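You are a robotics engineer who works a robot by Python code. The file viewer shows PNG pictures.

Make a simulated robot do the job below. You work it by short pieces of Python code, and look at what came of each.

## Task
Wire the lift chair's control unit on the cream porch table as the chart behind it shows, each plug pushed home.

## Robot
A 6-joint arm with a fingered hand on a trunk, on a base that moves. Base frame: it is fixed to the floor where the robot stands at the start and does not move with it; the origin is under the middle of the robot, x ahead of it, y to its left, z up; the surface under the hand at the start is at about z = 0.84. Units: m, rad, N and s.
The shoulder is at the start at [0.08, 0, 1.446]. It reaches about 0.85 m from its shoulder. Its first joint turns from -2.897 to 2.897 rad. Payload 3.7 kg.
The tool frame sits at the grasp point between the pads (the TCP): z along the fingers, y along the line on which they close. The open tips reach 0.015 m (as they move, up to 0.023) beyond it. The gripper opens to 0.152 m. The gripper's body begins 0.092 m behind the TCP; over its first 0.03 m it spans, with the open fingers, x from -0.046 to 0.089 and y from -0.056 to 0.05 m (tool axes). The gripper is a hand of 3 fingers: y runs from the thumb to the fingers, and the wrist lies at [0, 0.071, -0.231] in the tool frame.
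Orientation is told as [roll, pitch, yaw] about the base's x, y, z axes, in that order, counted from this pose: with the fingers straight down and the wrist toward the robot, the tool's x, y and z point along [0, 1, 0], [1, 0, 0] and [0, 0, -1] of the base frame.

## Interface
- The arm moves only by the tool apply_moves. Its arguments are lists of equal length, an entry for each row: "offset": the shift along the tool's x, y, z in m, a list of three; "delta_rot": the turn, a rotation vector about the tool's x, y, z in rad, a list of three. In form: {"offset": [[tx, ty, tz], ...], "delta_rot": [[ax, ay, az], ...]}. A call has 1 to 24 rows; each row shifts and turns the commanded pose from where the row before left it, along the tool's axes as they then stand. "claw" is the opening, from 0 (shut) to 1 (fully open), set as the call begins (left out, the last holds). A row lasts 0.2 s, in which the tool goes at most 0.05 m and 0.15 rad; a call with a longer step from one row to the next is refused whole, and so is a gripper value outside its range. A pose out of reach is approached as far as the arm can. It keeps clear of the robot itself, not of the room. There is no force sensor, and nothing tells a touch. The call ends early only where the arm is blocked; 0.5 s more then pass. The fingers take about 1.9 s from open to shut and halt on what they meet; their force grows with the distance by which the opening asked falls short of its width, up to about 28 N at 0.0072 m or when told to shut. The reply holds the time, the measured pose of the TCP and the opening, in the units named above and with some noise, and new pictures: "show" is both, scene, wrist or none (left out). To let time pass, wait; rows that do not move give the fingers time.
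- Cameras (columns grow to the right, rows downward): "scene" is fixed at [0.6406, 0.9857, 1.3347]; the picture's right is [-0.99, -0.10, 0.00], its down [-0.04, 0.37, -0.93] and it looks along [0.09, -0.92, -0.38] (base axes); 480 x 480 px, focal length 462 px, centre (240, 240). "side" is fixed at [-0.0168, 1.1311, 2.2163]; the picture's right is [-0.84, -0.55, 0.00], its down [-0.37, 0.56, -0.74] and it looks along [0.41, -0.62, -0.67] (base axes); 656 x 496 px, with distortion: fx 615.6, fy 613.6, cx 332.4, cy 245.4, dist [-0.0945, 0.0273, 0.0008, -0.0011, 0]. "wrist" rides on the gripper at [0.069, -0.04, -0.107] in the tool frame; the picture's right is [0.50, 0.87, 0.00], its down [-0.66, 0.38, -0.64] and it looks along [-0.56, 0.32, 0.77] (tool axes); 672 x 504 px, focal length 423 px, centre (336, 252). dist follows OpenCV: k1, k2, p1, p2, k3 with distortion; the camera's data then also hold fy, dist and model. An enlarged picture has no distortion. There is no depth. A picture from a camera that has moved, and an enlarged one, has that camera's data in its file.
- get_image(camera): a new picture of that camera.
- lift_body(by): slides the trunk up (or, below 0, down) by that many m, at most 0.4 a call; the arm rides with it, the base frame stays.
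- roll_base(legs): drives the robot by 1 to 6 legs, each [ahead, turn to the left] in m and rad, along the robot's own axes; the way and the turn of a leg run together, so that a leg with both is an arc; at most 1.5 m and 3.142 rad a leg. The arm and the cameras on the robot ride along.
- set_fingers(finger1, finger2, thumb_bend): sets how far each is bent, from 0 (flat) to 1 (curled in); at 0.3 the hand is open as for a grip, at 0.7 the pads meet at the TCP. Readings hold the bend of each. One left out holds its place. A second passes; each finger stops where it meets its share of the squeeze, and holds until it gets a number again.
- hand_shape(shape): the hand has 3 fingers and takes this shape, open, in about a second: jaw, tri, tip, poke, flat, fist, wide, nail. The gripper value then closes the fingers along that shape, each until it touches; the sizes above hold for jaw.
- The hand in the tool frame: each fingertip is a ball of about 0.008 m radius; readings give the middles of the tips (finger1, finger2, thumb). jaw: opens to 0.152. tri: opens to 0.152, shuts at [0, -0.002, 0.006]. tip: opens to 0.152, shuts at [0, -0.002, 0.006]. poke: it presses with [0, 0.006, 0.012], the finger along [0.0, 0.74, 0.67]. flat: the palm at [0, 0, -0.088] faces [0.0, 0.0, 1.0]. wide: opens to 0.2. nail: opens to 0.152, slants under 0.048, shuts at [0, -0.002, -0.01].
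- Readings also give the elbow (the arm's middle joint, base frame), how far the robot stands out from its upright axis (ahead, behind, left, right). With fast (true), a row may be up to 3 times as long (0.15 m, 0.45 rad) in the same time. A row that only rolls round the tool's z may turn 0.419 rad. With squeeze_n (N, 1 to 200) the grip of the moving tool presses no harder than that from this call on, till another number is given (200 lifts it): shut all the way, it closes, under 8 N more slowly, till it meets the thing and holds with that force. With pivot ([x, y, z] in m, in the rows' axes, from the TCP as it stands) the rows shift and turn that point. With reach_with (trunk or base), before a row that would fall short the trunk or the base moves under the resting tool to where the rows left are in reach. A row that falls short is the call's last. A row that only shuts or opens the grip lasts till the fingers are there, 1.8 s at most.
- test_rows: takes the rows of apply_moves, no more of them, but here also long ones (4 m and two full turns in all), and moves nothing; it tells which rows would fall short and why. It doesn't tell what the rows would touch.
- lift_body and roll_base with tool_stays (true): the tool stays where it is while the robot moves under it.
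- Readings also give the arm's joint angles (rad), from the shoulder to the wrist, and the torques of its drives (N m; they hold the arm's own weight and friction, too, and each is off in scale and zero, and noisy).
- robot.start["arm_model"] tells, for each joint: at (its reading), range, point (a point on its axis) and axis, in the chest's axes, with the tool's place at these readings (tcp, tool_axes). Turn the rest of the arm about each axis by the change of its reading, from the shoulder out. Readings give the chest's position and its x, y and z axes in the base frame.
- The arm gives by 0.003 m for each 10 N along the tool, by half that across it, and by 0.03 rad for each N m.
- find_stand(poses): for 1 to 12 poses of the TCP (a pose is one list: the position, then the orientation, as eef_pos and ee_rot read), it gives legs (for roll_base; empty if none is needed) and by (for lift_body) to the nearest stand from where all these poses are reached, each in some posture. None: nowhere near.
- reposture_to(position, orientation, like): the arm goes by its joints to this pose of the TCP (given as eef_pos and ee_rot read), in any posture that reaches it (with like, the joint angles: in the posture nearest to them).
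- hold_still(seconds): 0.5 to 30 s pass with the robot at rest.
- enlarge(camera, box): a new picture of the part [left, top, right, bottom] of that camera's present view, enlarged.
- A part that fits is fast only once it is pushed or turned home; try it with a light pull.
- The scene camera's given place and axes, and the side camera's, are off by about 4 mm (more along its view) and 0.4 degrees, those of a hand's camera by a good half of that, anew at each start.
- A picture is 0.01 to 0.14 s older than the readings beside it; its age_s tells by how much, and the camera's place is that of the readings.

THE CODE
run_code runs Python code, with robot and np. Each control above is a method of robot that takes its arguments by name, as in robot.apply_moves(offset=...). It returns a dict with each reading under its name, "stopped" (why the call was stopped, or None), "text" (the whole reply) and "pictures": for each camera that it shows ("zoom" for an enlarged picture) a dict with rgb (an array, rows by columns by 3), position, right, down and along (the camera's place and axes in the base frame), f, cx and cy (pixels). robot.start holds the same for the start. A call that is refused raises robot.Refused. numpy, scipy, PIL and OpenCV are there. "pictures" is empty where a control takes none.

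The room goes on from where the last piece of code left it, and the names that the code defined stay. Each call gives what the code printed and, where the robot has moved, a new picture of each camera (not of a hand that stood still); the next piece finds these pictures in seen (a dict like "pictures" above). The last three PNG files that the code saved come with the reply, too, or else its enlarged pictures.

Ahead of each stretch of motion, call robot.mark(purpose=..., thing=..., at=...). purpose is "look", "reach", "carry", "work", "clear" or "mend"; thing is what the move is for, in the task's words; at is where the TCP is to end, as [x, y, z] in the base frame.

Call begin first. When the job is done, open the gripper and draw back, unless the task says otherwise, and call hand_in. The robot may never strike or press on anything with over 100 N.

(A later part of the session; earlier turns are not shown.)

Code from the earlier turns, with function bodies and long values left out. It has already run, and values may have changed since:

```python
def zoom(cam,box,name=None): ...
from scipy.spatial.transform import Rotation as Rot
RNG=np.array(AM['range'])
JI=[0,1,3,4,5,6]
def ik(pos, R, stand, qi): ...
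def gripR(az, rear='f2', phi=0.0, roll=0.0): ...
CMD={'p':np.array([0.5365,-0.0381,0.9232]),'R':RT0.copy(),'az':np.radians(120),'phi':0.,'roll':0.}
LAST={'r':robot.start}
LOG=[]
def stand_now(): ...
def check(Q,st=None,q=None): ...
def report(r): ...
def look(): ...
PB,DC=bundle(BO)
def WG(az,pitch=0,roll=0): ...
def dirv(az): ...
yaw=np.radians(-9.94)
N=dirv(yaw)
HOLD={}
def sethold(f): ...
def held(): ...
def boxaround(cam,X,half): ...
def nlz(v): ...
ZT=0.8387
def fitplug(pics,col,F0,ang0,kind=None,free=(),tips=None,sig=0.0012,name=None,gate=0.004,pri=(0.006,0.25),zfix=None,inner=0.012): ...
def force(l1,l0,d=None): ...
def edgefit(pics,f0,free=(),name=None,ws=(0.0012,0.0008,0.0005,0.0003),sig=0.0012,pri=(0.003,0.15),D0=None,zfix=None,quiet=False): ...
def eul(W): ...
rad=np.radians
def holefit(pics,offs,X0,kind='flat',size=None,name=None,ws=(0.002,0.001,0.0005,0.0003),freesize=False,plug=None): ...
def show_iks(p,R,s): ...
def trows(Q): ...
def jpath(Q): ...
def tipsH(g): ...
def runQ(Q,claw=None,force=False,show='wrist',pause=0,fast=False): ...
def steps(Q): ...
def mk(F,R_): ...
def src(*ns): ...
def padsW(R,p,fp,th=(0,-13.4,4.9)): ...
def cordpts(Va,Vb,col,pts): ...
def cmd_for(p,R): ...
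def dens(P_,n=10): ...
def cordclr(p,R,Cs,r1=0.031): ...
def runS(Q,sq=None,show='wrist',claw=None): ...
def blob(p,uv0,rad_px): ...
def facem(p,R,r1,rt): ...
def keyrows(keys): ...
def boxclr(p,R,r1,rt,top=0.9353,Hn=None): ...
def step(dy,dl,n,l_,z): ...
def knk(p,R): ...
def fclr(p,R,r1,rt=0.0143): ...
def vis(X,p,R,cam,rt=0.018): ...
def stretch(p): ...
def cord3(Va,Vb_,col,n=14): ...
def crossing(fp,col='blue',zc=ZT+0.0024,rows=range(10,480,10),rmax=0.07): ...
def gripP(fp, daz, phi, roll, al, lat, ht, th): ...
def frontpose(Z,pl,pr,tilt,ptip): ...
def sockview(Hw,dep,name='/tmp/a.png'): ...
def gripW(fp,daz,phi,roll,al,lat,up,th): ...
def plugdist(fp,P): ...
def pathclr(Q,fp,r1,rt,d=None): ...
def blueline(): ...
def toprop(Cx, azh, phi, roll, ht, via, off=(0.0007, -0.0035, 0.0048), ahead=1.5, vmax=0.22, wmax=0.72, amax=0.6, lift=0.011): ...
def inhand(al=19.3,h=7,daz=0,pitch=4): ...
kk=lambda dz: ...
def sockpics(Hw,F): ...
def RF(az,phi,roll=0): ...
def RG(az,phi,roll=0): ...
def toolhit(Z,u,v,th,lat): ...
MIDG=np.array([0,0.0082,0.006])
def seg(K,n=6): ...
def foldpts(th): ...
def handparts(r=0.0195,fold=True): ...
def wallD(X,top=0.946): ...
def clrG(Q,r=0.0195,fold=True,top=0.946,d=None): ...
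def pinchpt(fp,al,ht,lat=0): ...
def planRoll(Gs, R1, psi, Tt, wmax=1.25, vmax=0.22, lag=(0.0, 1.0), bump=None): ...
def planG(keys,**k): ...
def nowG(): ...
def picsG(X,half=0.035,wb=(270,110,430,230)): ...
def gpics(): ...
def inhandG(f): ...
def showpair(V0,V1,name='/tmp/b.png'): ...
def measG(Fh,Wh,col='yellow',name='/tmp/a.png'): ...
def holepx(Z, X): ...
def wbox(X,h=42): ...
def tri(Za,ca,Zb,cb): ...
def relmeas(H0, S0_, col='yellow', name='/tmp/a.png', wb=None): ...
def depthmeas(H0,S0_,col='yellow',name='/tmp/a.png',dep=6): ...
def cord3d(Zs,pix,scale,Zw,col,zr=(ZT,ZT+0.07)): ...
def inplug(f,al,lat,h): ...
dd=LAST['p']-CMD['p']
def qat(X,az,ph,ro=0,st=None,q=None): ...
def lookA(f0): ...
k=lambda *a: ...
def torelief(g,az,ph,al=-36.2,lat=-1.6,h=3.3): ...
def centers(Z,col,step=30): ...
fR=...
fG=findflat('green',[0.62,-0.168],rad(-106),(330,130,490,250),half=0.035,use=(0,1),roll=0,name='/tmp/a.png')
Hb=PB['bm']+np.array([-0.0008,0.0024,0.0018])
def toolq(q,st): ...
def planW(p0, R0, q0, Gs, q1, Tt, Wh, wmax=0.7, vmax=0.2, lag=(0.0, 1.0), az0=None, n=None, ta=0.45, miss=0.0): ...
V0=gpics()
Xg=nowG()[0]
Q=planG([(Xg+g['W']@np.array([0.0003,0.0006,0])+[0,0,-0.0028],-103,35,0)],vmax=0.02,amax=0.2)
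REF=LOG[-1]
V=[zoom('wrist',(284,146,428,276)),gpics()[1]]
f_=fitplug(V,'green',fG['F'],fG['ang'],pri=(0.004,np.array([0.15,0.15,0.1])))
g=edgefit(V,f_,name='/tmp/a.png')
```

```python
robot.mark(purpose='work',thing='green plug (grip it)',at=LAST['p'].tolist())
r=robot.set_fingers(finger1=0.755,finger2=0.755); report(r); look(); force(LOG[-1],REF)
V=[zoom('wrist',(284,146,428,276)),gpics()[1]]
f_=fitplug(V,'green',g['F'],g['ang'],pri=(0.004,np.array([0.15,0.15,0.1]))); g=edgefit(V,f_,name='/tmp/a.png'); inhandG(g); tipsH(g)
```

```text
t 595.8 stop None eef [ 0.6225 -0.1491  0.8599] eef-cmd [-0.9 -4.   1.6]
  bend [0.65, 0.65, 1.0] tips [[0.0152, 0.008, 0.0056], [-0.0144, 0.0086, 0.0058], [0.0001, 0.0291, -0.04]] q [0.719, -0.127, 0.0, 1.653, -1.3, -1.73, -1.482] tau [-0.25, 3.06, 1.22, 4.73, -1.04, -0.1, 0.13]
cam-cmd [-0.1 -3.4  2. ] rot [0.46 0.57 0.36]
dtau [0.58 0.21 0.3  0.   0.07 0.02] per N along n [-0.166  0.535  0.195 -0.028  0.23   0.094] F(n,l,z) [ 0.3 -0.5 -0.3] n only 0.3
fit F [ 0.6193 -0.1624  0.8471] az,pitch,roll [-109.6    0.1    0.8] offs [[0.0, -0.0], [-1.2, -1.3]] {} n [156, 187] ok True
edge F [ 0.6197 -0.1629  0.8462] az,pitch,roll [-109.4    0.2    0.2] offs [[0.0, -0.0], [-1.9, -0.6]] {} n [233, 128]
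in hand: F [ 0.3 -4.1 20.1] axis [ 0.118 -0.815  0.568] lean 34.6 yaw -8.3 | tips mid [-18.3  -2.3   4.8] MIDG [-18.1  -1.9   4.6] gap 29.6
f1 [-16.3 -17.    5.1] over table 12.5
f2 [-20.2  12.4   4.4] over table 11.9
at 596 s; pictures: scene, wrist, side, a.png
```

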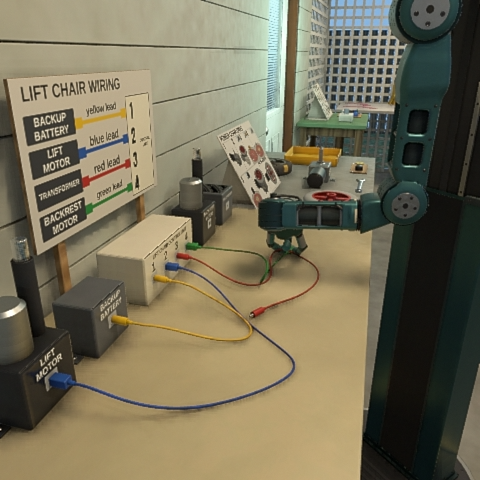

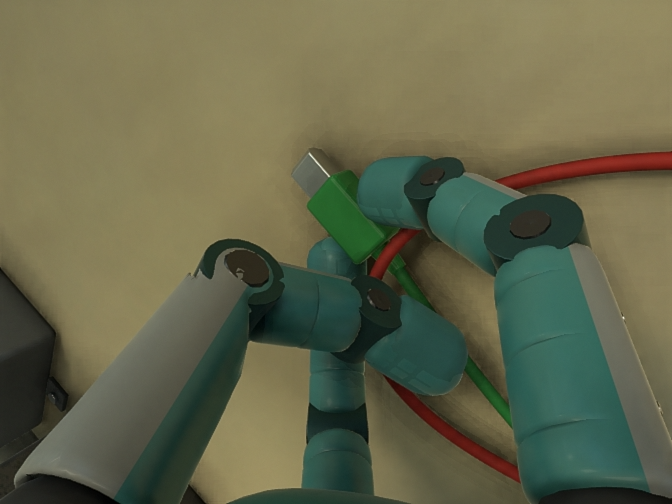

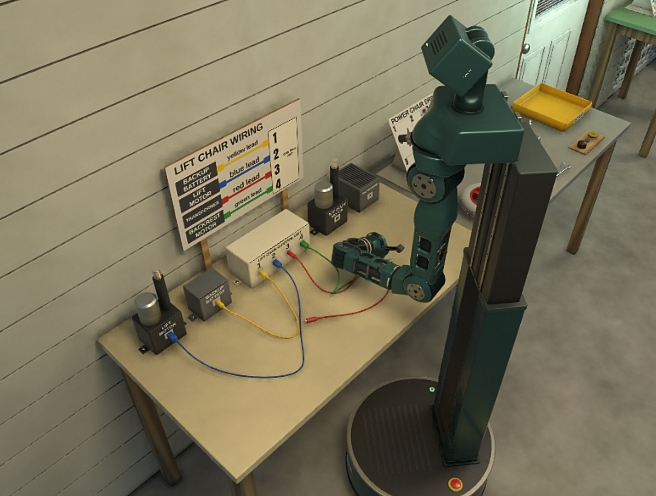

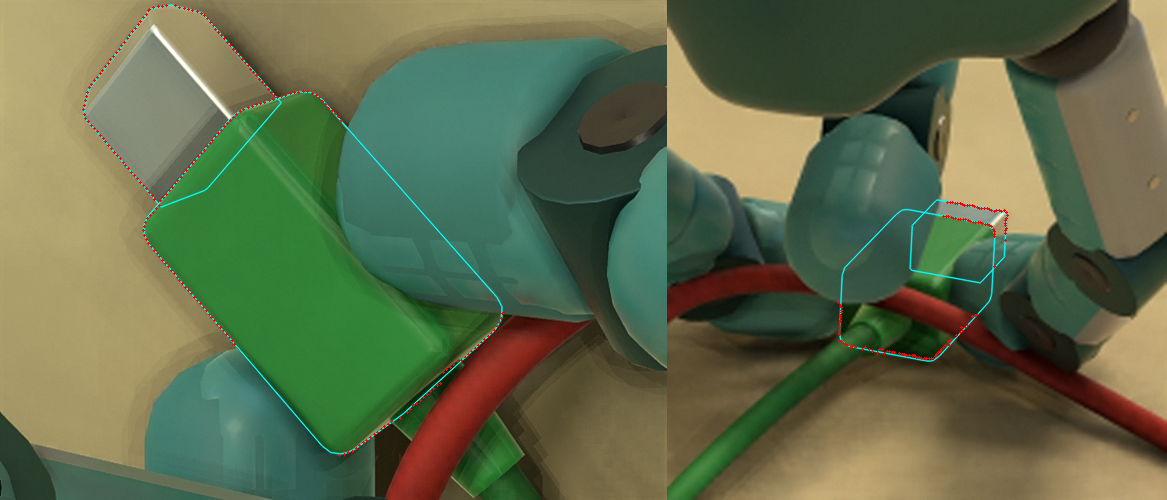

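```python
sethold(g); st=stand_now(); print(st)
st2=(st[0]-0.09*np.cos(st[2]),st[1]-0.09*np.sin(st[2]),st[2],st[3])
for nm,s in (('now',st),('now+6cm',st[:3]+(st[3]+0.06,)),('now-5cm',st[:3]+(st[3]-0.05,)),('back',st2)):
    for az,ph in ((-2,35),(-2,28),(-6,28),(-10,34)):
        R=RG(az,ph); print(nm,az,ph,[x for x in show_iks(Hb-0.036*N-R@MIDG-dd,R,s) if x[0][3]<0],[x for x in show_iks(Hb-0.016*N-R@MIDG-dd,R,s) if x[0][3]<0])
Ht=PB['tr']+np.array([-0.0008,0.0024,0.0018])
for az,ph in ((-10,35),(-10,28),(-4,28)):
    R=RG(az,ph); print('tr',az,ph,show_iks(Ht-0.036*N-R@MIDG-dd,R,st2))
R=RG(49,35); print('red',show_iks(pinchpt(fR,-20,12)-R@MIDG-dd,R,st2))
```

```text
(0.3482, 0.0, 0.675, 1.3978)
now -2 35 [([1.53, 0.08, 1.56, -1.98, 0.88, -1.24], 0.08)] [([1.49, 0.13, 1.5, -1.99, 0.84, -1.24], 0.12)]
now -2 28 [([1.49, 0.12, 1.59, -2.19, 0.93, -1.05], 0.03)] [([1.45, 0.17, 1.53, -2.2, 0.89, -1.04], 0.07)]
now -6 28 [([1.46, 0.1, 1.62, -2.26, 0.86, -0.97], 0.1)] [([1.43, 0.15, 1.56, -2.27, 0.82, -0.95], 0.14)]
now -10 34 [([1.46, 0.04, 1.63, -2.14, 0.71, -1.06], 0.25)] [([1.43, 0.09, 1.57, -2.15, 0.68, -1.05], 0.28)]
now+6cm -2 35 [([1.53, 0.12, 1.29, -1.78, 0.81, -1.55], 0.15)] [([1.49, 0.17, 1.22, -1.76, 0.77, -1.56], 0.19)]
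now+6cm -2 28 [([1.49, 0.14, 1.34, -2.02, 0.81, -1.31], 0.15)] [([1.45, 0.2, 1.27, -2.02, 0.77, -1.32], 0.19)]
now+6cm -6 28 [([1.46, 0.12, 1.37, -2.07, 0.72, -1.24], 0.24)] [([1.43, 0.17, 1.3, -2.06, 0.69, -1.24], 0.27)]
now+6cm -10 34 [([1.46, 0.07, 1.37, -1.86, 0.62, -1.41], 0.34)] [([1.43, 0.12, 1.3, -1.85, 0.58, -1.42], 0.38)]
now-5cm -2 35 [] [([1.49, 0.13, 1.69, -2.12, 0.93, -1.02], 0.03)]
now-5cm -2 28 [] []
now-5cm -6 28 [] [([1.43, 0.16, 1.73, -2.38, 0.95, -0.78], 0.01)]
now-5cm -10 34 [([1.46, 0.05, 1.81, -2.29, 0.83, -0.85], 0.13)] [([1.43, 0.09, 1.75, -2.32, 0.8, -0.83], 0.16)]
back -2 35 [([1.26, 0.13, 1.5, -2.12, 0.64, -1.08], 0.32)] [([1.24, 0.19, 1.43, -2.11, 0.61, -1.09], 0.35)]
back -2 28 [([1.23, 0.18, 1.52, -2.37, 0.73, -0.85], 0.23)] [([1.21, 0.24, 1.44, -2.37, 0.69, -0.85], 0.26)]
back -6 28 [([1.2, 0.16, 1.54, -2.47, 0.66, -0.72], 0.3)] [([1.19, 0.22, 1.46, -2.48, 0.64, -0.72], 0.32)]
back -10 34 [([1.19, 0.1, 1.55, -2.4, 0.5, -0.78], 0.46)] [([1.17, 0.16, 1.48, -2.4, 0.47, -0.77], 0.46)]
tr -10 35 [([1.59, 0.39, 1.13, -1.9, 0.75, -1.37], 0.21), ([1.59, 0.39, 1.13, 1.24, -0.75, 1.78], 1.1)]
tr -10 28 [([1.55, 0.43, 1.14, -2.13, 0.79, -1.16], 0.17), ([1.55, 0.43, 1.14, 1.01, -0.79, 1.99], 1.02)]
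tr -4 28 [([1.58, 0.48, 1.06, -2.05, 0.89, -1.28], 0.07), ([1.58, 0.48, 1.06, 1.1, -0.89, 1.86], 1.03)]
red [([0.49, -0.21, 1.72, -1.91, 0.69, -1.34], 0.27), ([0.49, -0.21, 1.72, 1.23, -0.69, 1.8], 0.85)]
at 596 s; pictures: none, as the robot has not moved
```

```python
X0,e0=nowG(); a_=dirv(rad(-106))
keys=[(X0+0.022*a_+[0.002,0,0.008],-100,35,0),(np.array([0.645,-0.20,ZT+0.03]),-85,36,0),(np.array([0.69,-0.215,ZT+0.036]),-68,40,0)]
Q=planG(keys,vmax=0.13,wmax=0.55); J=jpath(Q); print(check(Q),steps(Q),J.min(0).round(2)); clrG(Q,r=0.016); print(trows(Q)['text'])
k_=Q[-1]; print(show_iks(k_[:3],gripR(k_[3],'f2',k_[4],k_[5]),st2))
```

```text
{'n': 8, 'margin': 0.299, 'err': 0.0, 'jump': 0.15, 'q': array([ 1.03, -0.23,  1.76, -1.39, -0.85, -1.66])} (np.float64(0.0219), np.float64(0.101)) [ 0.74 -0.23  1.66 -1.39 -1.71 -1.67]
f wall min 129 (row 7) end 129 | table min 5 end 26
th wall min 143 (row 7) end 143 | table min 40 end 57
body wall min 137 (row 7) end 137 | table min 67 end 79
cam wall min 225 (row 7) end 225 | table min 122 end 141
wr wall min 145 (row 7) end 145 | table min 76 end 90
every row is in reach
fingertips at the last pose, as now bent (base frame): [[0.676, -0.221, 0.874], [0.703, -0.209, 0.873], [0.673, -0.173, 0.895]]
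[([0.74, -0.06, 1.6, -1.41, -1.13, -1.61], 0.88)]
at 596 s; pictures: scene, wrist, side
```

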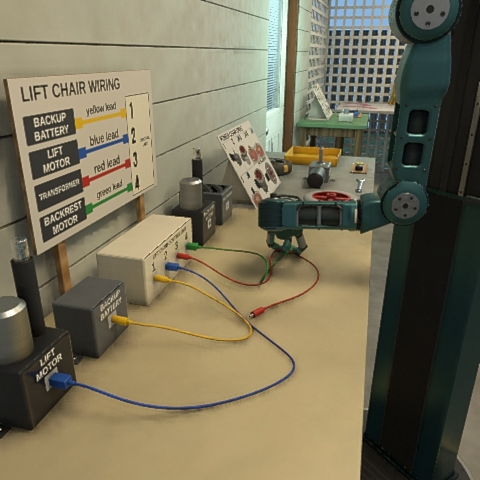

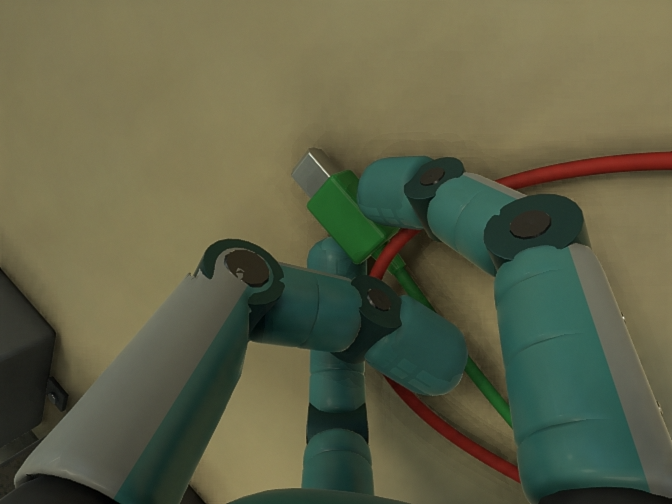

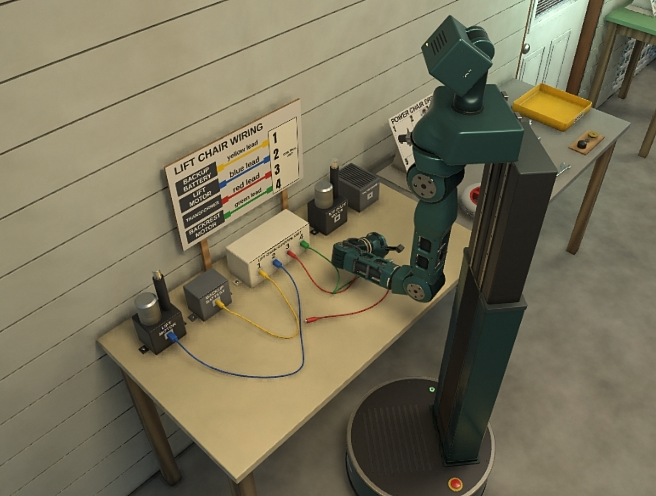

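```python
robot.mark(purpose='carry',thing='green plug to the backrest motor',at=Q[-1][:3].tolist())
r=runQ(Q)
def heldfit(col='green',name='/tmp/a.png',side=False):
    F0,an=held(); V=[zoom('wrist',(284,130,428,260))]+gpics()[1:3 if side else 2]
    f_=fitplug(V,col,F0,an,pri=(0.004,np.array([0.2,0.2,0.15]))); g=edgefit(V,f_,name=name) if f_['kind']=='flat' else f_; inhandG(g); return V,g
V,g=heldfit(); Zs=zoom('scene',(180,215,340,375),'/tmp/b.png')
```

```text
t 597.8 stop None eef [ 0.6907 -0.2189  0.8836] cam-cmd [-1.6 -4.7  0.3] mm rot [ 0.51  0.59 -0.03] deg eef-cmd [-0.4 -5.   1.1]
  bend [0.65, 0.65, 1.0] tips [[0.0152, 0.008, 0.0056], [-0.0144, 0.0086, 0.0058], [0.0001, 0.0291, -0.04]] q [1.045, -0.23, 0.0, 1.772, -1.361, -0.829, -1.688] tau [-0.08, 2.24, 1.36, 6.21, -0.93, 0.17, 0.14]
fit F [ 0.695  -0.2335  0.8704] az,pitch,roll [-75.6   5.8   1. ] offs [[-0.0, -0.0], [-0.1, 0.3]] {} n [137, 227] ok True
edge F [ 0.6964 -0.2339  0.8685] az,pitch,roll [-75.7   4.9   0.6] offs [[-0.0, -0.0], [-1.5, 1.9]] {} n [225, 131]
in hand: F [-0.8 -3.6 21.8] axis [ 0.127 -0.813  0.568] lean 34.6 yaw -8.9 | tips mid [-18.7  -3.6   6.4] MIDG [-18.5  -3.2   6.2] gap 29.6
at 598 s; pictures: scene, wrist, side, a.png, b.png
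```

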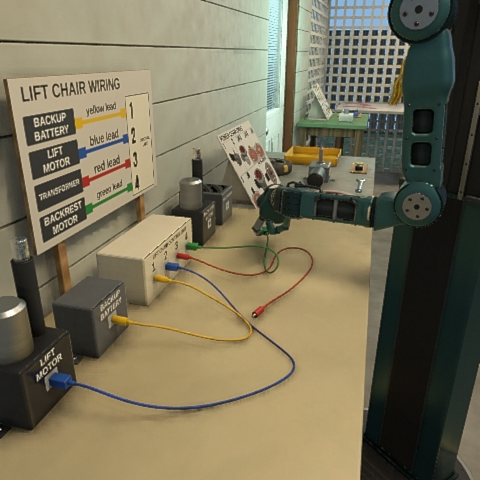

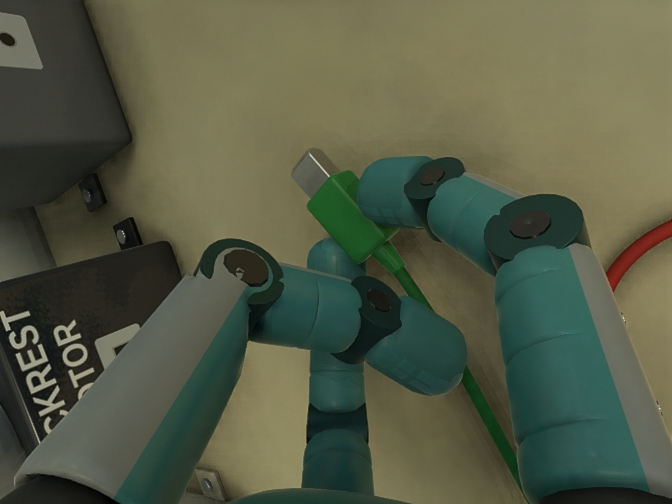

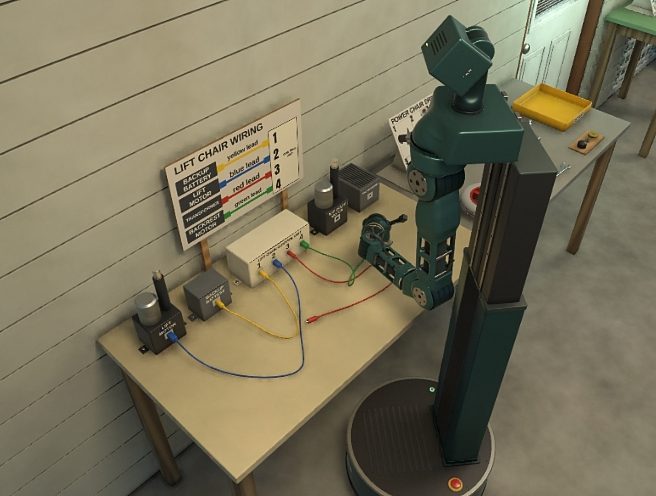

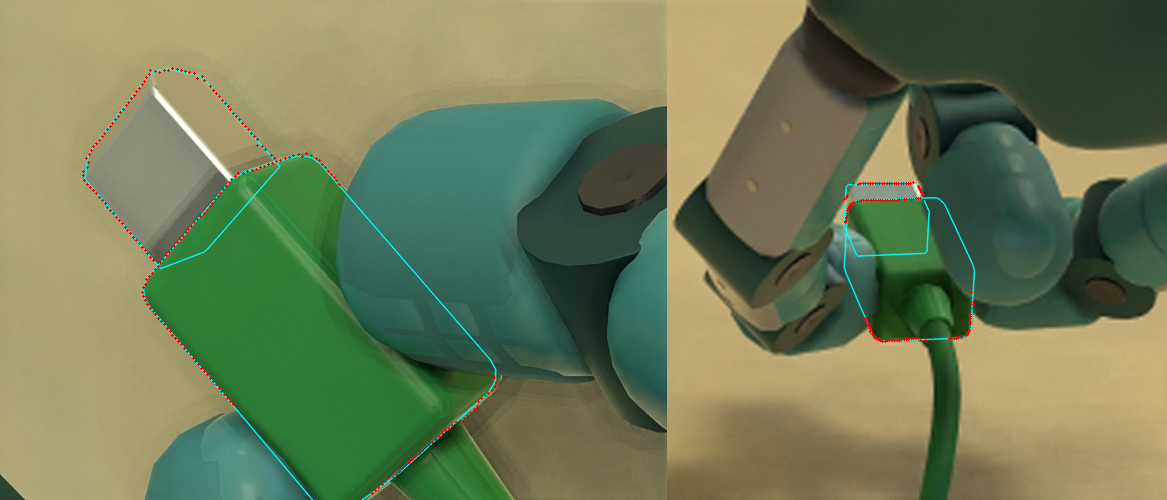

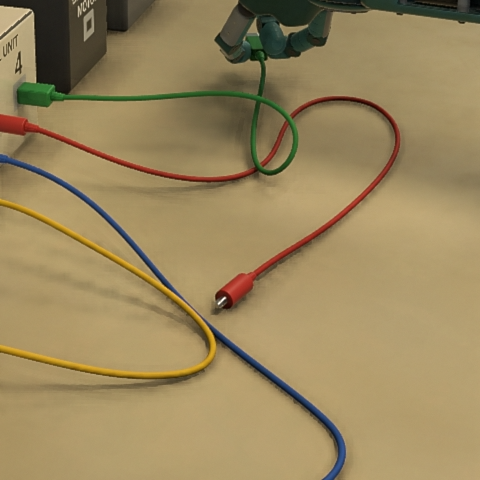

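```python
sethold(g)
Vr=[zoom('scene',boxaround('scene',fR['F']-0.012*dirv(rad(55)),0.045)),zoom('side',boxaround('side',fR['F']-0.012*dirv(rad(55)),0.05))]
fR=fitplug(Vr,'red',fR['F'],[rad(60),0,0],zfix=ZT+0.0068,pri=(0.01,np.array([0.3,0.03,0.01])),gate=0.005,name='/tmp/a.png')
st=stand_now(); azr=np.degrees(fR['ang'][0])
for d_,dz in ((0.09,0),(0.09,0.04),(0.12,0),(0.12,0.03),(0.15,0)):
    s=(st[0]-d_*np.cos(st[2]),st[1]-d_*np.sin(st[2]),st[2],st[3]+dz); print('--',np.round(s,3))
    for nm,X,az,ph in (('bm',Hb-0.016*N,-2,33),('tr',Ht-0.02*N,-10,30),('tr',Ht-0.02*N,-5,30),('red',pinchpt(fR,-20,12),azr,35),('red',pinchpt(fR,-20,12),azr,42)):
        R=RG(az,ph); print(nm,round(az),ph,[x for x in show_iks(X-R@MIDG-dd,R,s) if x[0][3]<0])
```

```text
fit F [0.6914 0.1861 0.8454] az,pitch,roll [63.4  0.7 -0. ] offs [[0.0, -0.0], [-0.8, 0.5]] {} n [165, 134] ok True
-- [ 0.278 -0.056  0.675  1.398]
bm -2 33 [([1.23, 0.2, 1.43, -2.19, 0.63, -1.01], 0.33)]
tr -10 30 [([1.54, 0.46, 1.06, -2.05, 0.74, -1.24], 0.22)]
tr -5 30 [([1.56, 0.5, 0.99, -1.98, 0.83, -1.34], 0.13)]
red 63 35 []
red 63 42 []
-- [ 0.278 -0.056  0.675  1.438]
bm -2 33 [([1.23, 0.22, 1.25, -1.98, 0.55, -1.26], 0.41)]
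tr -10 30 [([1.54, 0.51, 0.82, -1.83, 0.67, -1.52], 0.29)]
tr -5 30 [([1.56, 0.56, 0.72, -1.78, 0.76, -1.62], 0.2)]
red 63 35 []
red 63 42 []
-- [ 0.255 -0.075  0.675  1.398]
bm -2 33 [([1.16, 0.23, 1.39, -2.25, 0.56, -0.95], 0.4)]
tr -10 30 [([1.47, 0.47, 1.05, -2.08, 0.68, -1.19], 0.28)]
tr -5 30 [([1.5, 0.51, 0.98, -2.0, 0.76, -1.31], 0.2)]
red 63 35 []
red 63 42 []
-- [ 0.255 -0.075  0.675  1.428]
bm -2 33 [([1.16, 0.25, 1.25, -2.08, 0.49, -1.15], 0.47)]
tr -10 30 [([1.47, 0.5, 0.88, -1.9, 0.62, -1.41], 0.34)]
tr -5 30 [([1.5, 0.55, 0.79, -1.84, 0.71, -1.52], 0.25)]
red 63 35 []
red 63 42 []
-- [ 0.231 -0.094  0.675  1.398]
bm -2 33 [([1.09, 0.28, 1.32, -2.31, 0.5, -0.89], 0.46)]
tr -10 30 [([1.41, 0.49, 1.02, -2.1, 0.61, -1.16], 0.35)]
tr -5 30 [([1.43, 0.52, 0.96, -2.01, 0.7, -1.28], 0.26)]
red 63 35 [([0.51, 0.05, 1.46, -1.85, 0.95, -1.46], 0.01)]
red 63 42 []
at 598 s; pictures: a.png
```

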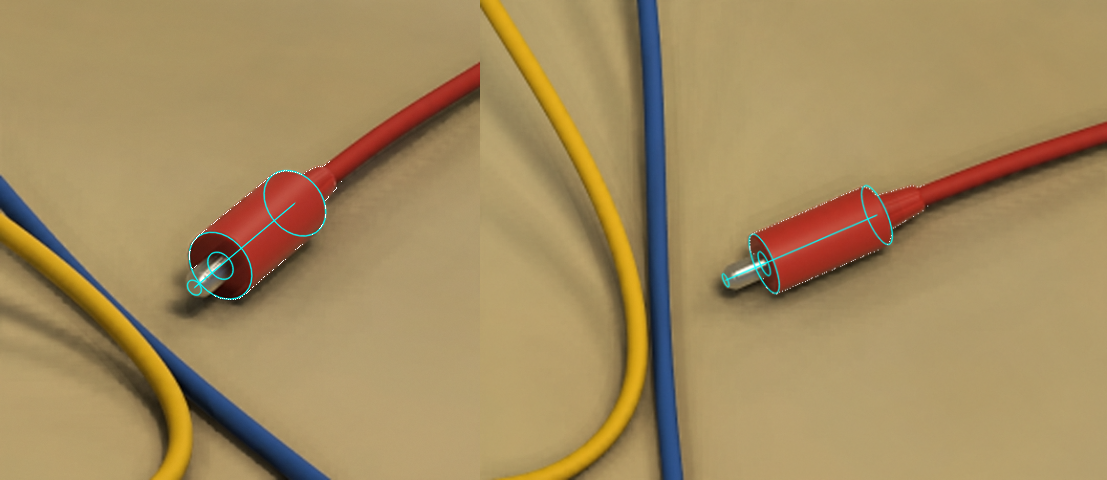

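```python
print({k_:v for k_,v in LAST['r'].items() if k_ not in('pictures','text')})
R56=RNG[5,1]; RNG[5,1]=1.5
for d_,dz in ((0.09,0),(0.09,0.06),(0.12,0),(0.12,0.05),(0.15,0),(0.15,0.04),(0.18,0)):
    s=(st[0]-d_*np.cos(st[2]),st[1]-d_*np.sin(st[2]),st[2],st[3]+dz); out=[]
    for X,az,ph,q_ in ((pinchpt(fR,-20,12),63,35,[0.5,0,0,1.5,-1.8,0.9,-1.4]),(pinchpt(fR,-20,12),56,35,[0.5,0,0,1.5,-1.8,0.9,-1.4]),(Ht-0.005*N,-10,35,[1.5,.5,0,1,-2,.7,-1.2])):
        out.append(qat(X,az,ph,st=s,q=np.array(q_))[0])
    print(np.round(s,3),out)
RNG[5,1]=R56
Zb=zoom('side',(330,60,656,496),'/tmp/b.png')
```

```text
{'stopped': None, 't': 597.8, 'eef_pos': [0.6907, -0.2189, 0.8836], 'ee_rot': [-0.003, 0.697, 1.947], 'opening': 0.0375, 'shape': 'fingers', 'bend': [0.65, 0.65, 1.0], 'fingertips': [[0.0152, 0.008, 0.0056], [-0.0144, 0.0086, 0.0058], [0.0001, 0.0291, -0.04]], 'joint angles': [1.045, -0.23, 0.0, 1.772, -1.361, -0.829, -1.688], 'joint torques': [-0.08, 2.24, 1.36, 6.21, -0.93, 0.17, 0.14], 'elbow': [0.3718, 0.0628, 1.0573], "joints allow a turn about the tool's z of": [5.236, -0.524], 'trunk travel left (down, up)': [-0.757, 0.083], 'robot x, y, heading': [0.3482, 0.0, 0.675], 'stands out': [0.268, 0.268, 0.304, 0.397], 'chest position': [0.3505, 0.0004, 1.3979], 'chest axes': [[0.7818, 0.6235, 0.0], [-0.6235, 0.7818, 0.0001], [0.0, 0.0, 1.0]]}
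[ 0.278 -0.056  0.675  1.398] [[0.63, -0.11, 1.63, -1.84, 1.06, -1.48], [0.57, -0.16, 1.68, -1.87, 0.89, -1.42], [1.54, 0.48, 0.98, -1.84, 0.69, -1.44]]
[ 0.278 -0.056  0.675  1.458] [[0.63, -0.05, 1.33, -1.7, 1.01, -1.75], [0.57, -0.11, 1.39, -1.67, 0.84, -1.73], [1.54, 0.66, 0.37, -1.31, 0.69, -2.11]]
[ 0.255 -0.075  0.675  1.398] [[0.56, -0.03, 1.55, -1.85, 1.0, -1.46], [0.51, -0.09, 1.61, -1.88, 0.83, -1.4], [1.47, 0.49, 0.96, -1.85, 0.62, -1.42]]
[ 0.255 -0.075  0.675  1.448] [[0.56, 0.01, 1.3, -1.71, 0.95, -1.7], [0.51, -0.04, 1.36, -1.69, 0.79, -1.67], [1.47, 0.6, 0.53, -1.41, 0.61, -1.95]]
[ 0.231 -0.094  0.675  1.398] [[0.51, 0.04, 1.46, -1.85, 0.94, -1.46], [0.46, -0.01, 1.52, -1.89, 0.78, -1.38], [1.4, 0.5, 0.93, -1.85, 0.56, -1.41]]
[ 0.231 -0.094  0.675  1.438] [[0.51, 0.08, 1.26, -1.73, 0.91, -1.66], [0.46, 0.03, 1.33, -1.72, 0.74, -1.61], [1.4, 0.59, 0.61, -1.46, 0.54, -1.86]]
[ 0.208 -0.112  0.675  1.398] [[0.47, 0.13, 1.36, -1.84, 0.9, -1.47], [0.42, 0.07, 1.43, -1.88, 0.74, -1.38], [1.34, 0.53, 0.88, -1.83, 0.49, -1.41]]
at 598 s; pictures: b.png
```

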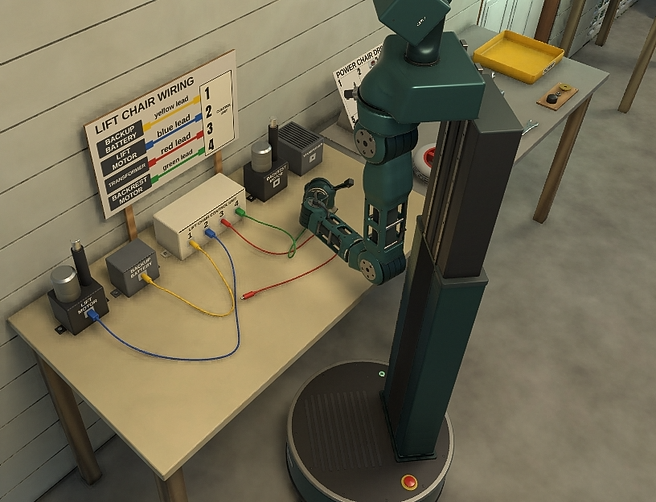

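```python
robot.mark(purpose='carry',thing='green plug to the backrest motor (base to the last stand)',at=CMD['p'].tolist())
old=stand_now(); r=robot.roll_base(legs=[[-0.14,0.0]],tool_stays=True); print(r['text'][:400]); report(r); look(); print(stand_now())
V,g=heldfit()
```

```text
t: 601.4
eef_pos: [0.6938, -0.2138, 0.8844]
ee_rot: [-0.005, 0.697, 1.947]
opening: 0.0375
shape: fingers
bend: [0.65, 0.65, 1.0]
fingertips: [[0.0152, 0.008, 0.0056], [-0.0144, 0.0086, 0.0058], [0.0001, 0.0291, -0.04]]
joint angles: [0.644, 0.049, 0.0, 1.489, -1.398, -1.223, -1.593]
joint torques: [-0.4, 7.24, 0.97, 5.69, -1.04, 0.07, 0.08]
elbow: [0.3543, -0.035, 1.0568]
trunk travel left (down,
t 601.4 stop None eef [ 0.6938 -0.2138  0.8844] eef-cmd [2.7 0.1 1.9]
  bend [0.65, 0.65, 1.0] tips [[0.0152, 0.008, 0.0056], [-0.0144, 0.0086, 0.0058], [0.0001, 0.0291, -0.04]] q [0.644, 0.049, 0.0, 1.489, -1.398, -1.223, -1.593] tau [-0.4, 7.24, 0.97, 5.69, -1.04, 0.07, 0.08]
cam-cmd [ 2.6 -2.   2.3] rot [0.48 0.49 0.05]
(0.2402, -0.0872, 0.677, 1.3976)
fit F [ 0.6998 -0.2309  0.8717] az,pitch,roll [-75.    5.6   0.7] offs [[0.0, -0.0], [-0.9, -1.1]] {} n [137, 222] ok True
edge F [ 0.7009 -0.2313  0.8703] az,pitch,roll [-75.2   5.    0.4] offs [[0.0, -0.0], [-1.8, 0.1]] {} n [227, 134]
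in hand: F [-1.  -3.6 22. ] axis [ 0.12  -0.813  0.569] lean 34.7 yaw -8.4 | tips mid [-18.8  -3.7   6.5] MIDG [-18.6  -3.3   6.3] gap 29.6
at 601 s; pictures: scene, wrist, side, a.png
```

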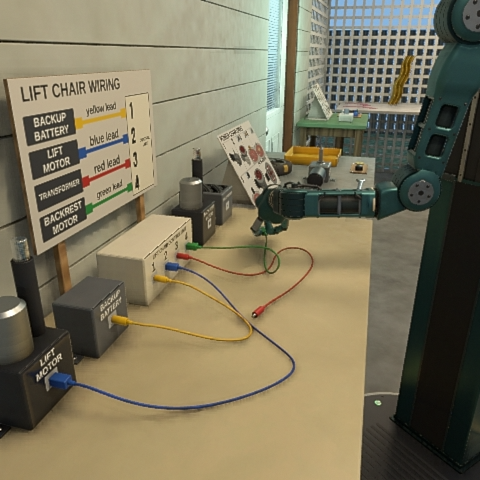

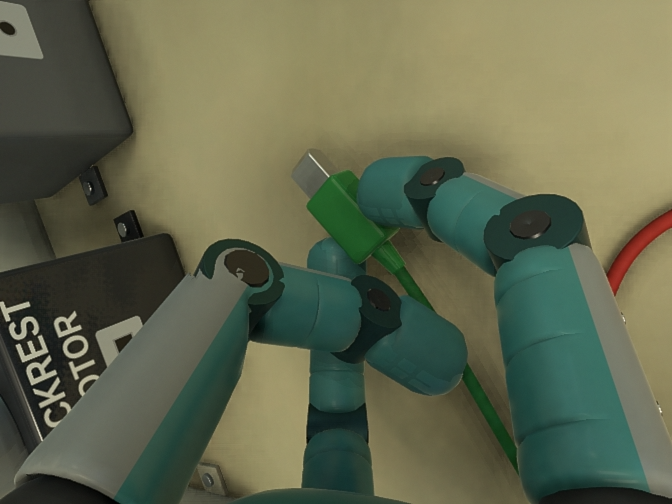

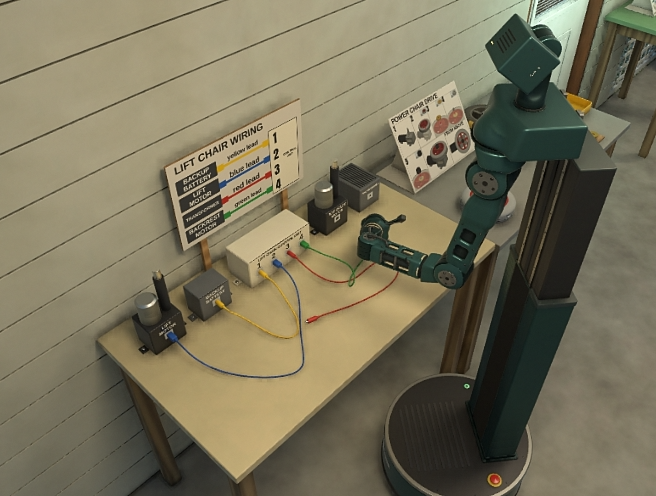

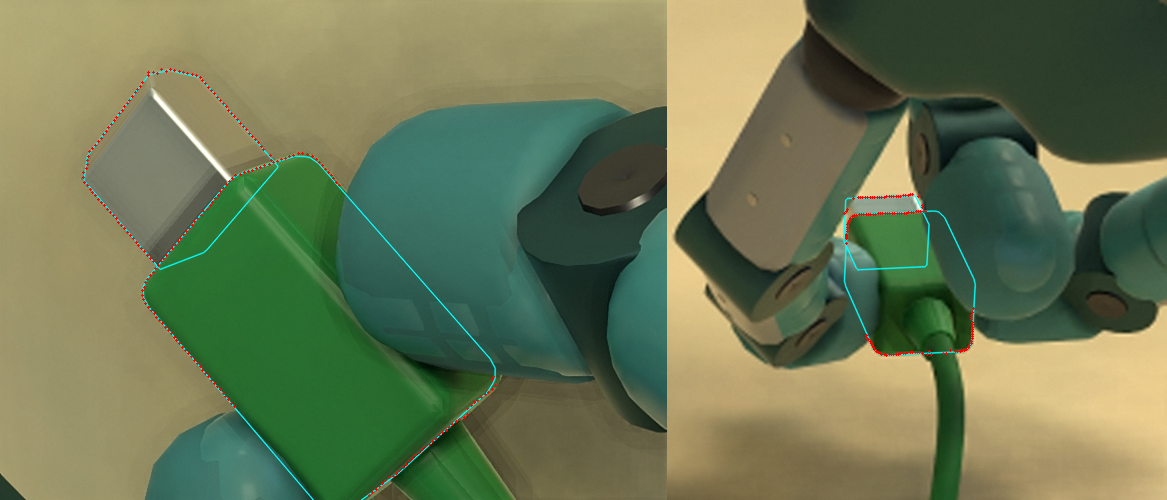

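```python
sethold(g); st=stand_now(); qn=np.array(LAST['r']['joint angles']); d=LAST['p']-CMD['p']; dR=LAST['R']@CMD['R'].T
pm,Rm=toolq(qn,st); print('model-cmd',((pm-CMD['p'])*1000).round(1),np.degrees(Rot.from_matrix(Rm@CMD['R'].T).as_rotvec()).round(2))
Tt=HOLD['F']+HOLD['W'][:,0]*HOLD['pin']; Wh=HOLD['W']
R1=dR.T@WG(yaw,rad(-0.5),0)@Wh.T; T1=Hb-0.014*N-d
q1,e_=ik(T1-R1@Tt,R1,st,np.array([1.1,0.28,0,1.35,-2.3,0.5,-0.9])); print(q1.round(2),e_)
T0=CMD['p']+CMD['R']@Tt; print(T0)
Gs=[(0.45,np.array([0.76,-0.236,0.897])),(0.78,T1-0.028*N+[0,0,0.010]),(1,T1)]
for miss in (0,0.01,-0.01,0.02,-0.02,0.03,-0.03):
    Qw,Jw=planW(CMD['p'],CMD['R'],qn,Gs,q1,Tt,Wh,lag=(0.0,0.92),miss=miss,wmax=0.68)
    print(miss,len(Qw),steps(Qw),trows(Qw)['text'].split('\n')[0][:130])
    if miss==0:
        for k_,j_ in zip(Qw,Jw): R=gripR(k_[3],'f2',k_[4],k_[5]); print((k_[:3]+R@Tt+d).round(3),np.degrees(eul(R@Wh)).round(0),j_[JI].round(2))
        clrG(Qw,r=0.016)
```

```text
model-cmd [-1.  -0.7  1.2] [0.54 0.23 0.1 ]
[ 1.15  0.15  0.    1.51 -2.27  0.54 -0.92] 2.574831580060023e-06
[ 0.7017 -0.2419  0.8694]
0 12 (np.float64(0.0152), np.float64(0.132)) every row is in reach
[ 0.708 -0.244  0.874] [-74.   6.   1.] [ 0.64  0.05  1.48 -1.43 -1.2  -1.57]
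[ 0.716 -0.244  0.88 ] [-69.   8.   1.] [ 0.65  0.02  1.5  -1.47 -1.12 -1.57]
[ 0.727 -0.243  0.887] [-63.  11.   1.] [ 0.67 -0.03  1.53 -1.54 -0.97 -1.54]
[ 0.738 -0.242  0.893] [-55.  14.   0.] [ 0.72 -0.07  1.56 -1.62 -0.8  -1.49]
[ 0.75  -0.24   0.897] [-48.  15.   0.] [ 0.8  -0.1   1.58 -1.72 -0.6  -1.42]
[ 0.762 -0.238  0.899] [-40.  16.   0.] [ 0.9  -0.12  1.6  -1.82 -0.38 -1.33]
[ 0.774 -0.231  0.899] [-33.  14.   0.] [ 0.99 -0.11  1.61 -1.93 -0.16 -1.23]
[ 0.786 -0.219  0.9  ] [-26.  12.  -0.] [ 1.05 -0.09  1.63 -2.03  0.05 -1.14]
[ 0.798 -0.209  0.9  ] [-19.   9.  -0.] [ 1.1  -0.04  1.64 -2.13  0.25 -1.04]
[ 0.813 -0.206  0.899] [-13.   4.  -0.] [ 1.14  0.04  1.61 -2.22  0.44 -0.95]
[ 0.826 -0.208  0.893] [-10.   1.  -0.] [ 1.15  0.12  1.55 -2.27  0.54 -0.91]
[ 0.833 -0.211  0.89 ] [-10.   0.  -0.] [ 1.15  0.15  1.51 -2.27  0.54 -0.92]
f wall min 33 (row 11) end 33 | table min 28 end 47
th wall min 31 (row 11) end 31 | table min 59 end 82
body wall min 78 (row 11) end 78 | table min 80 end 109
cam wall min 83 (row 11) end 83 | table min 143 end 166
wr wall min 78 (row 11) end 78 | table min 91 end 118
0.01 12 (np.float64(0.0152), np.float64(0.132)) would fall short: row 8, 9, 10, 11 (row 8: the arm can't take that pose from this posture; short by 0.006 m and 0.052 rad; another
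-0.01 12 (np.float64(0.0153), np.float64(0.133)) every row is in reach
0.02 12 (np.float64(0.0152), np.float64(0.132)) would fall short: row 8, 9, 10, 11 (row 8: the arm can't take that pose from this posture; short by 0.009 m and 0.087 rad; another
-0.02 12 (np.float64(0.0153), np.float64(0.134)) every row is in reach
0.03 12 (np.float64(0.0151), np.float64(0.132)) would fall short: row 8, 9, 10, 11 (row 8: the arm can't take that pose from this posture; short by 0.01 m and 0.105 rad; another 
-0.03 12 (np.float64(0.0154), np.float64(0.136)) would fall short: row 8, 9 (row 8: the arm can't take that pose from this posture; short by 0.005 m and 0.052 rad; another posture
at 601 s; pictures: scene, wrist, side
```

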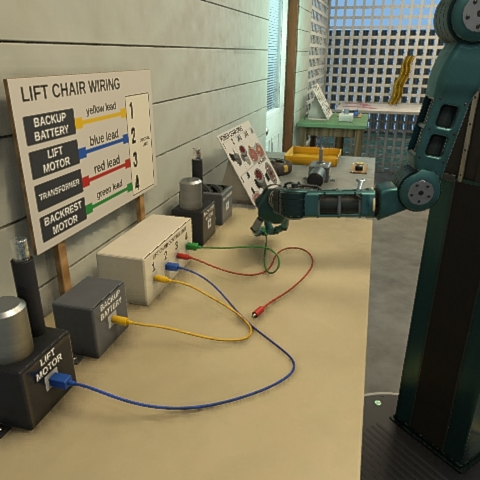

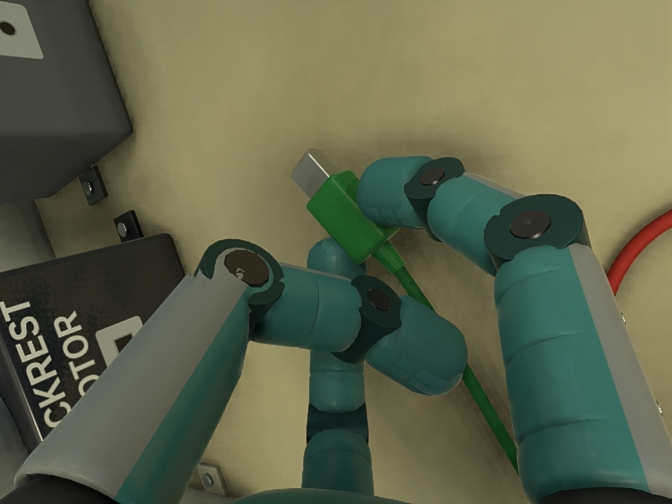

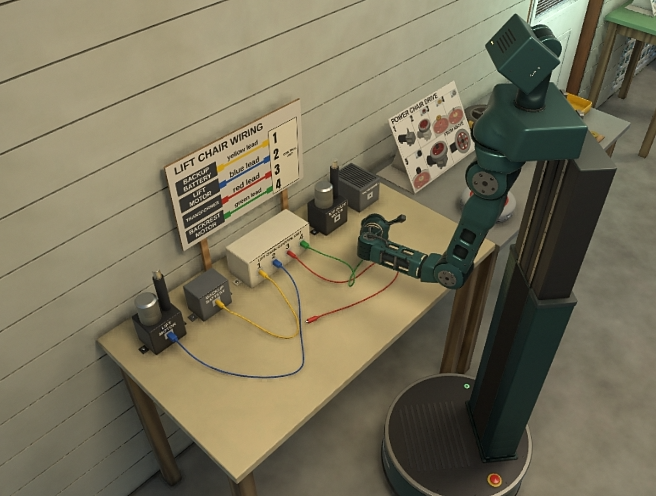

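```python
Qw,Jw=planW(CMD['p'],CMD['R'],qn,Gs,q1,Tt,Wh,lag=(0.0,0.92),miss=-0.01,wmax=0.68)
robot.mark(purpose='carry',thing='green plug to the backrest motor',at=Qw[-1][:3].tolist())
r=runQ(Qw,force=True); print(held()); V,g=heldfit(side=True)
```

```text
t 604.2 stop None eef [ 0.805  -0.2077  0.9053] cam-cmd [ 3.5 -1.2  2.1] mm rot [ 0.41  0.47 -0.03] deg eef-cmd [ 3.3 -0.7  2. ]
  bend [0.66, 0.65, 1.0] tips [[0.0152, 0.008, 0.0056], [-0.0144, 0.0086, 0.0058], [0.0001, 0.0291, -0.04]] q [1.157, 0.145, 0.0, 1.518, -2.286, 0.557, -0.887] tau [-0.31, 8.72, 1.01, 5.65, 0.39, -0.74, 0.01]
(array([ 0.8207, -0.208 ,  0.8893]), array([-0.1749, -0.0082, -0.0012]))
fit F [ 0.8203 -0.2094  0.8924] az,pitch,roll [-10.6   2.2  -1.5] offs [[0.0, -0.0], [0.5, -0.9], [-1.2, 0.5]] {} n [137, 193, 131] ok True
edge F [ 0.821  -0.2084  0.8907] az,pitch,roll [-10.    1.4  -0.6] offs [[0.0, -0.0], [-0.3, 0.9], [-2.3, 2.1]] {} n [229, 177, 167]
in hand: F [-0.6 -4.6 21.1] axis [ 0.119 -0.831  0.543] lean 32.9 yaw -8.1 | tips mid [-19.   -3.4   5.7] MIDG [-18.8  -3.    5.5] gap 29.6
at 604 s; pictures: scene, wrist, side, a.png
```

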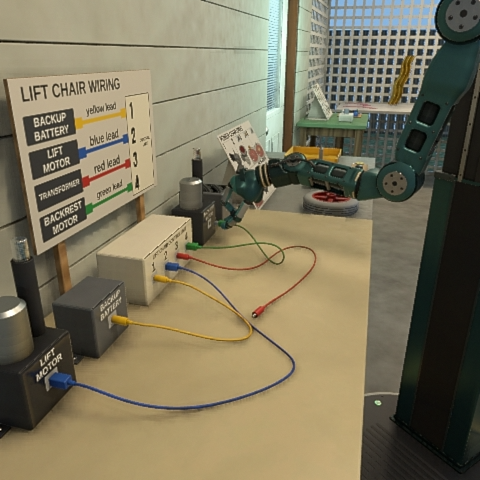

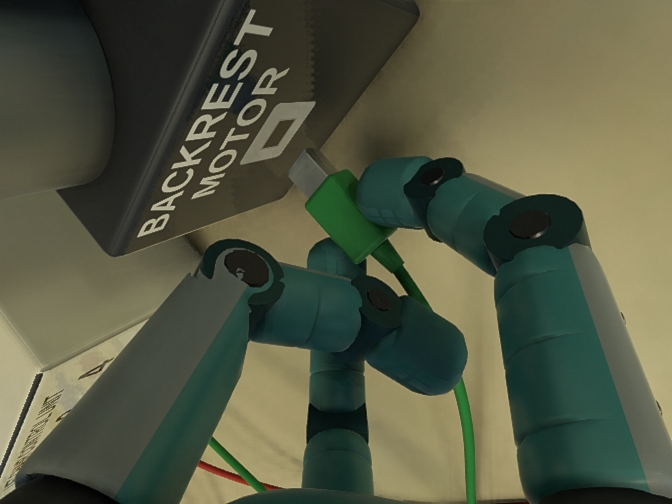

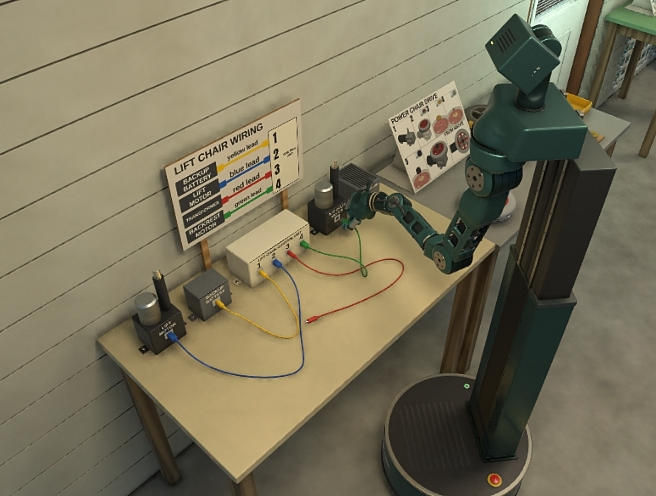

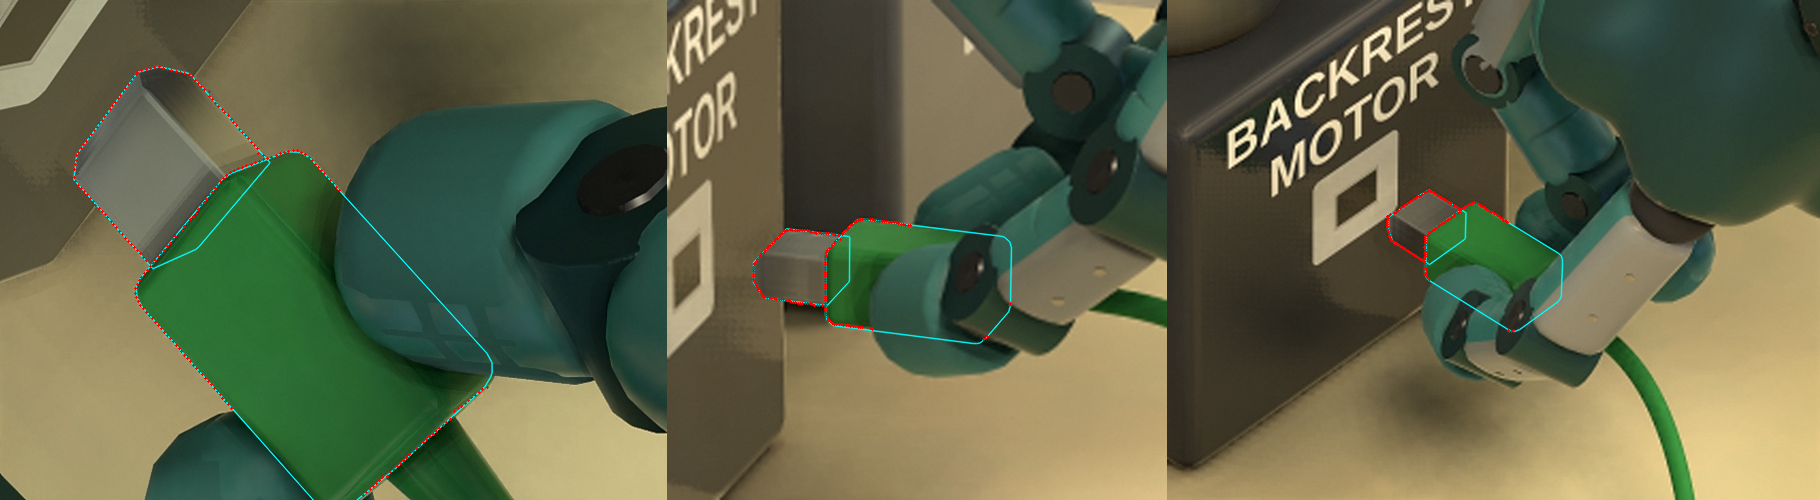

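```python
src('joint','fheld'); sethold(g)
def flatmeas(H0,g0,name='/tmp/a.png'):
    Xm=(H0+g0['F'])/2-0.004*N
    V=[zoom('wrist',wbox(Xm,72)),zoom('scene',boxaround('scene',Xm-0.004*N,0.032)),zoom('side',boxaround('side',Xm-0.004*N,0.034))]
    g=edgefit(V,g0,name=name,ws=(0.002,0.001,0.0005,0.0003)); inhandG(g)
    H=holefit(V,g['offs'],H0,name='/tmp/b.png',plug=g,ws=(0.003,0.0015,0.0007,0.0003))
    print('tip-hole',nlz(g['tip']-H).round(2),'yaw off %.1f pitch %.1f roll %.1f'%(np.degrees(g['ang'][0]-yaw),np.degrees(g['ang'][1]),np.degrees(g['ang'][2]))); g['hole']=H; return V,g
V,g=flatmeas(Hb,g)
```

```text
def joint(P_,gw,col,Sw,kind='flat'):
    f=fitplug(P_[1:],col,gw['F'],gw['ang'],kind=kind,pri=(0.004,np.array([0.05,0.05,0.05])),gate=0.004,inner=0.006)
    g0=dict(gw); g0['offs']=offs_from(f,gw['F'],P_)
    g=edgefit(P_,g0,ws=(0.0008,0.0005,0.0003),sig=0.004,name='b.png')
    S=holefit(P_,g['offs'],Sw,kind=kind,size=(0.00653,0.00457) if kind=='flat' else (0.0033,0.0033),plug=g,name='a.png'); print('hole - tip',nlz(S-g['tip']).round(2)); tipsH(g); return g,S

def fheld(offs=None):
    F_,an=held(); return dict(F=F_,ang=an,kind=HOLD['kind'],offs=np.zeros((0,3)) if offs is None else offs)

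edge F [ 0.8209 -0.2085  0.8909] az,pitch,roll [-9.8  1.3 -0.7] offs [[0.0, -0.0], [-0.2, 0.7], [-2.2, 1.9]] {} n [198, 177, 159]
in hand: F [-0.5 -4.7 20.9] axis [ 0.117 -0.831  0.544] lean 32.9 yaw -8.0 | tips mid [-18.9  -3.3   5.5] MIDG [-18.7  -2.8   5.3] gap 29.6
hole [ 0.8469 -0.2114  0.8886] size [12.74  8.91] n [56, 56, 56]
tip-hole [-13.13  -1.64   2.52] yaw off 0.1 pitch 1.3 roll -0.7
at 604 s; pictures: a.png, b.png
```

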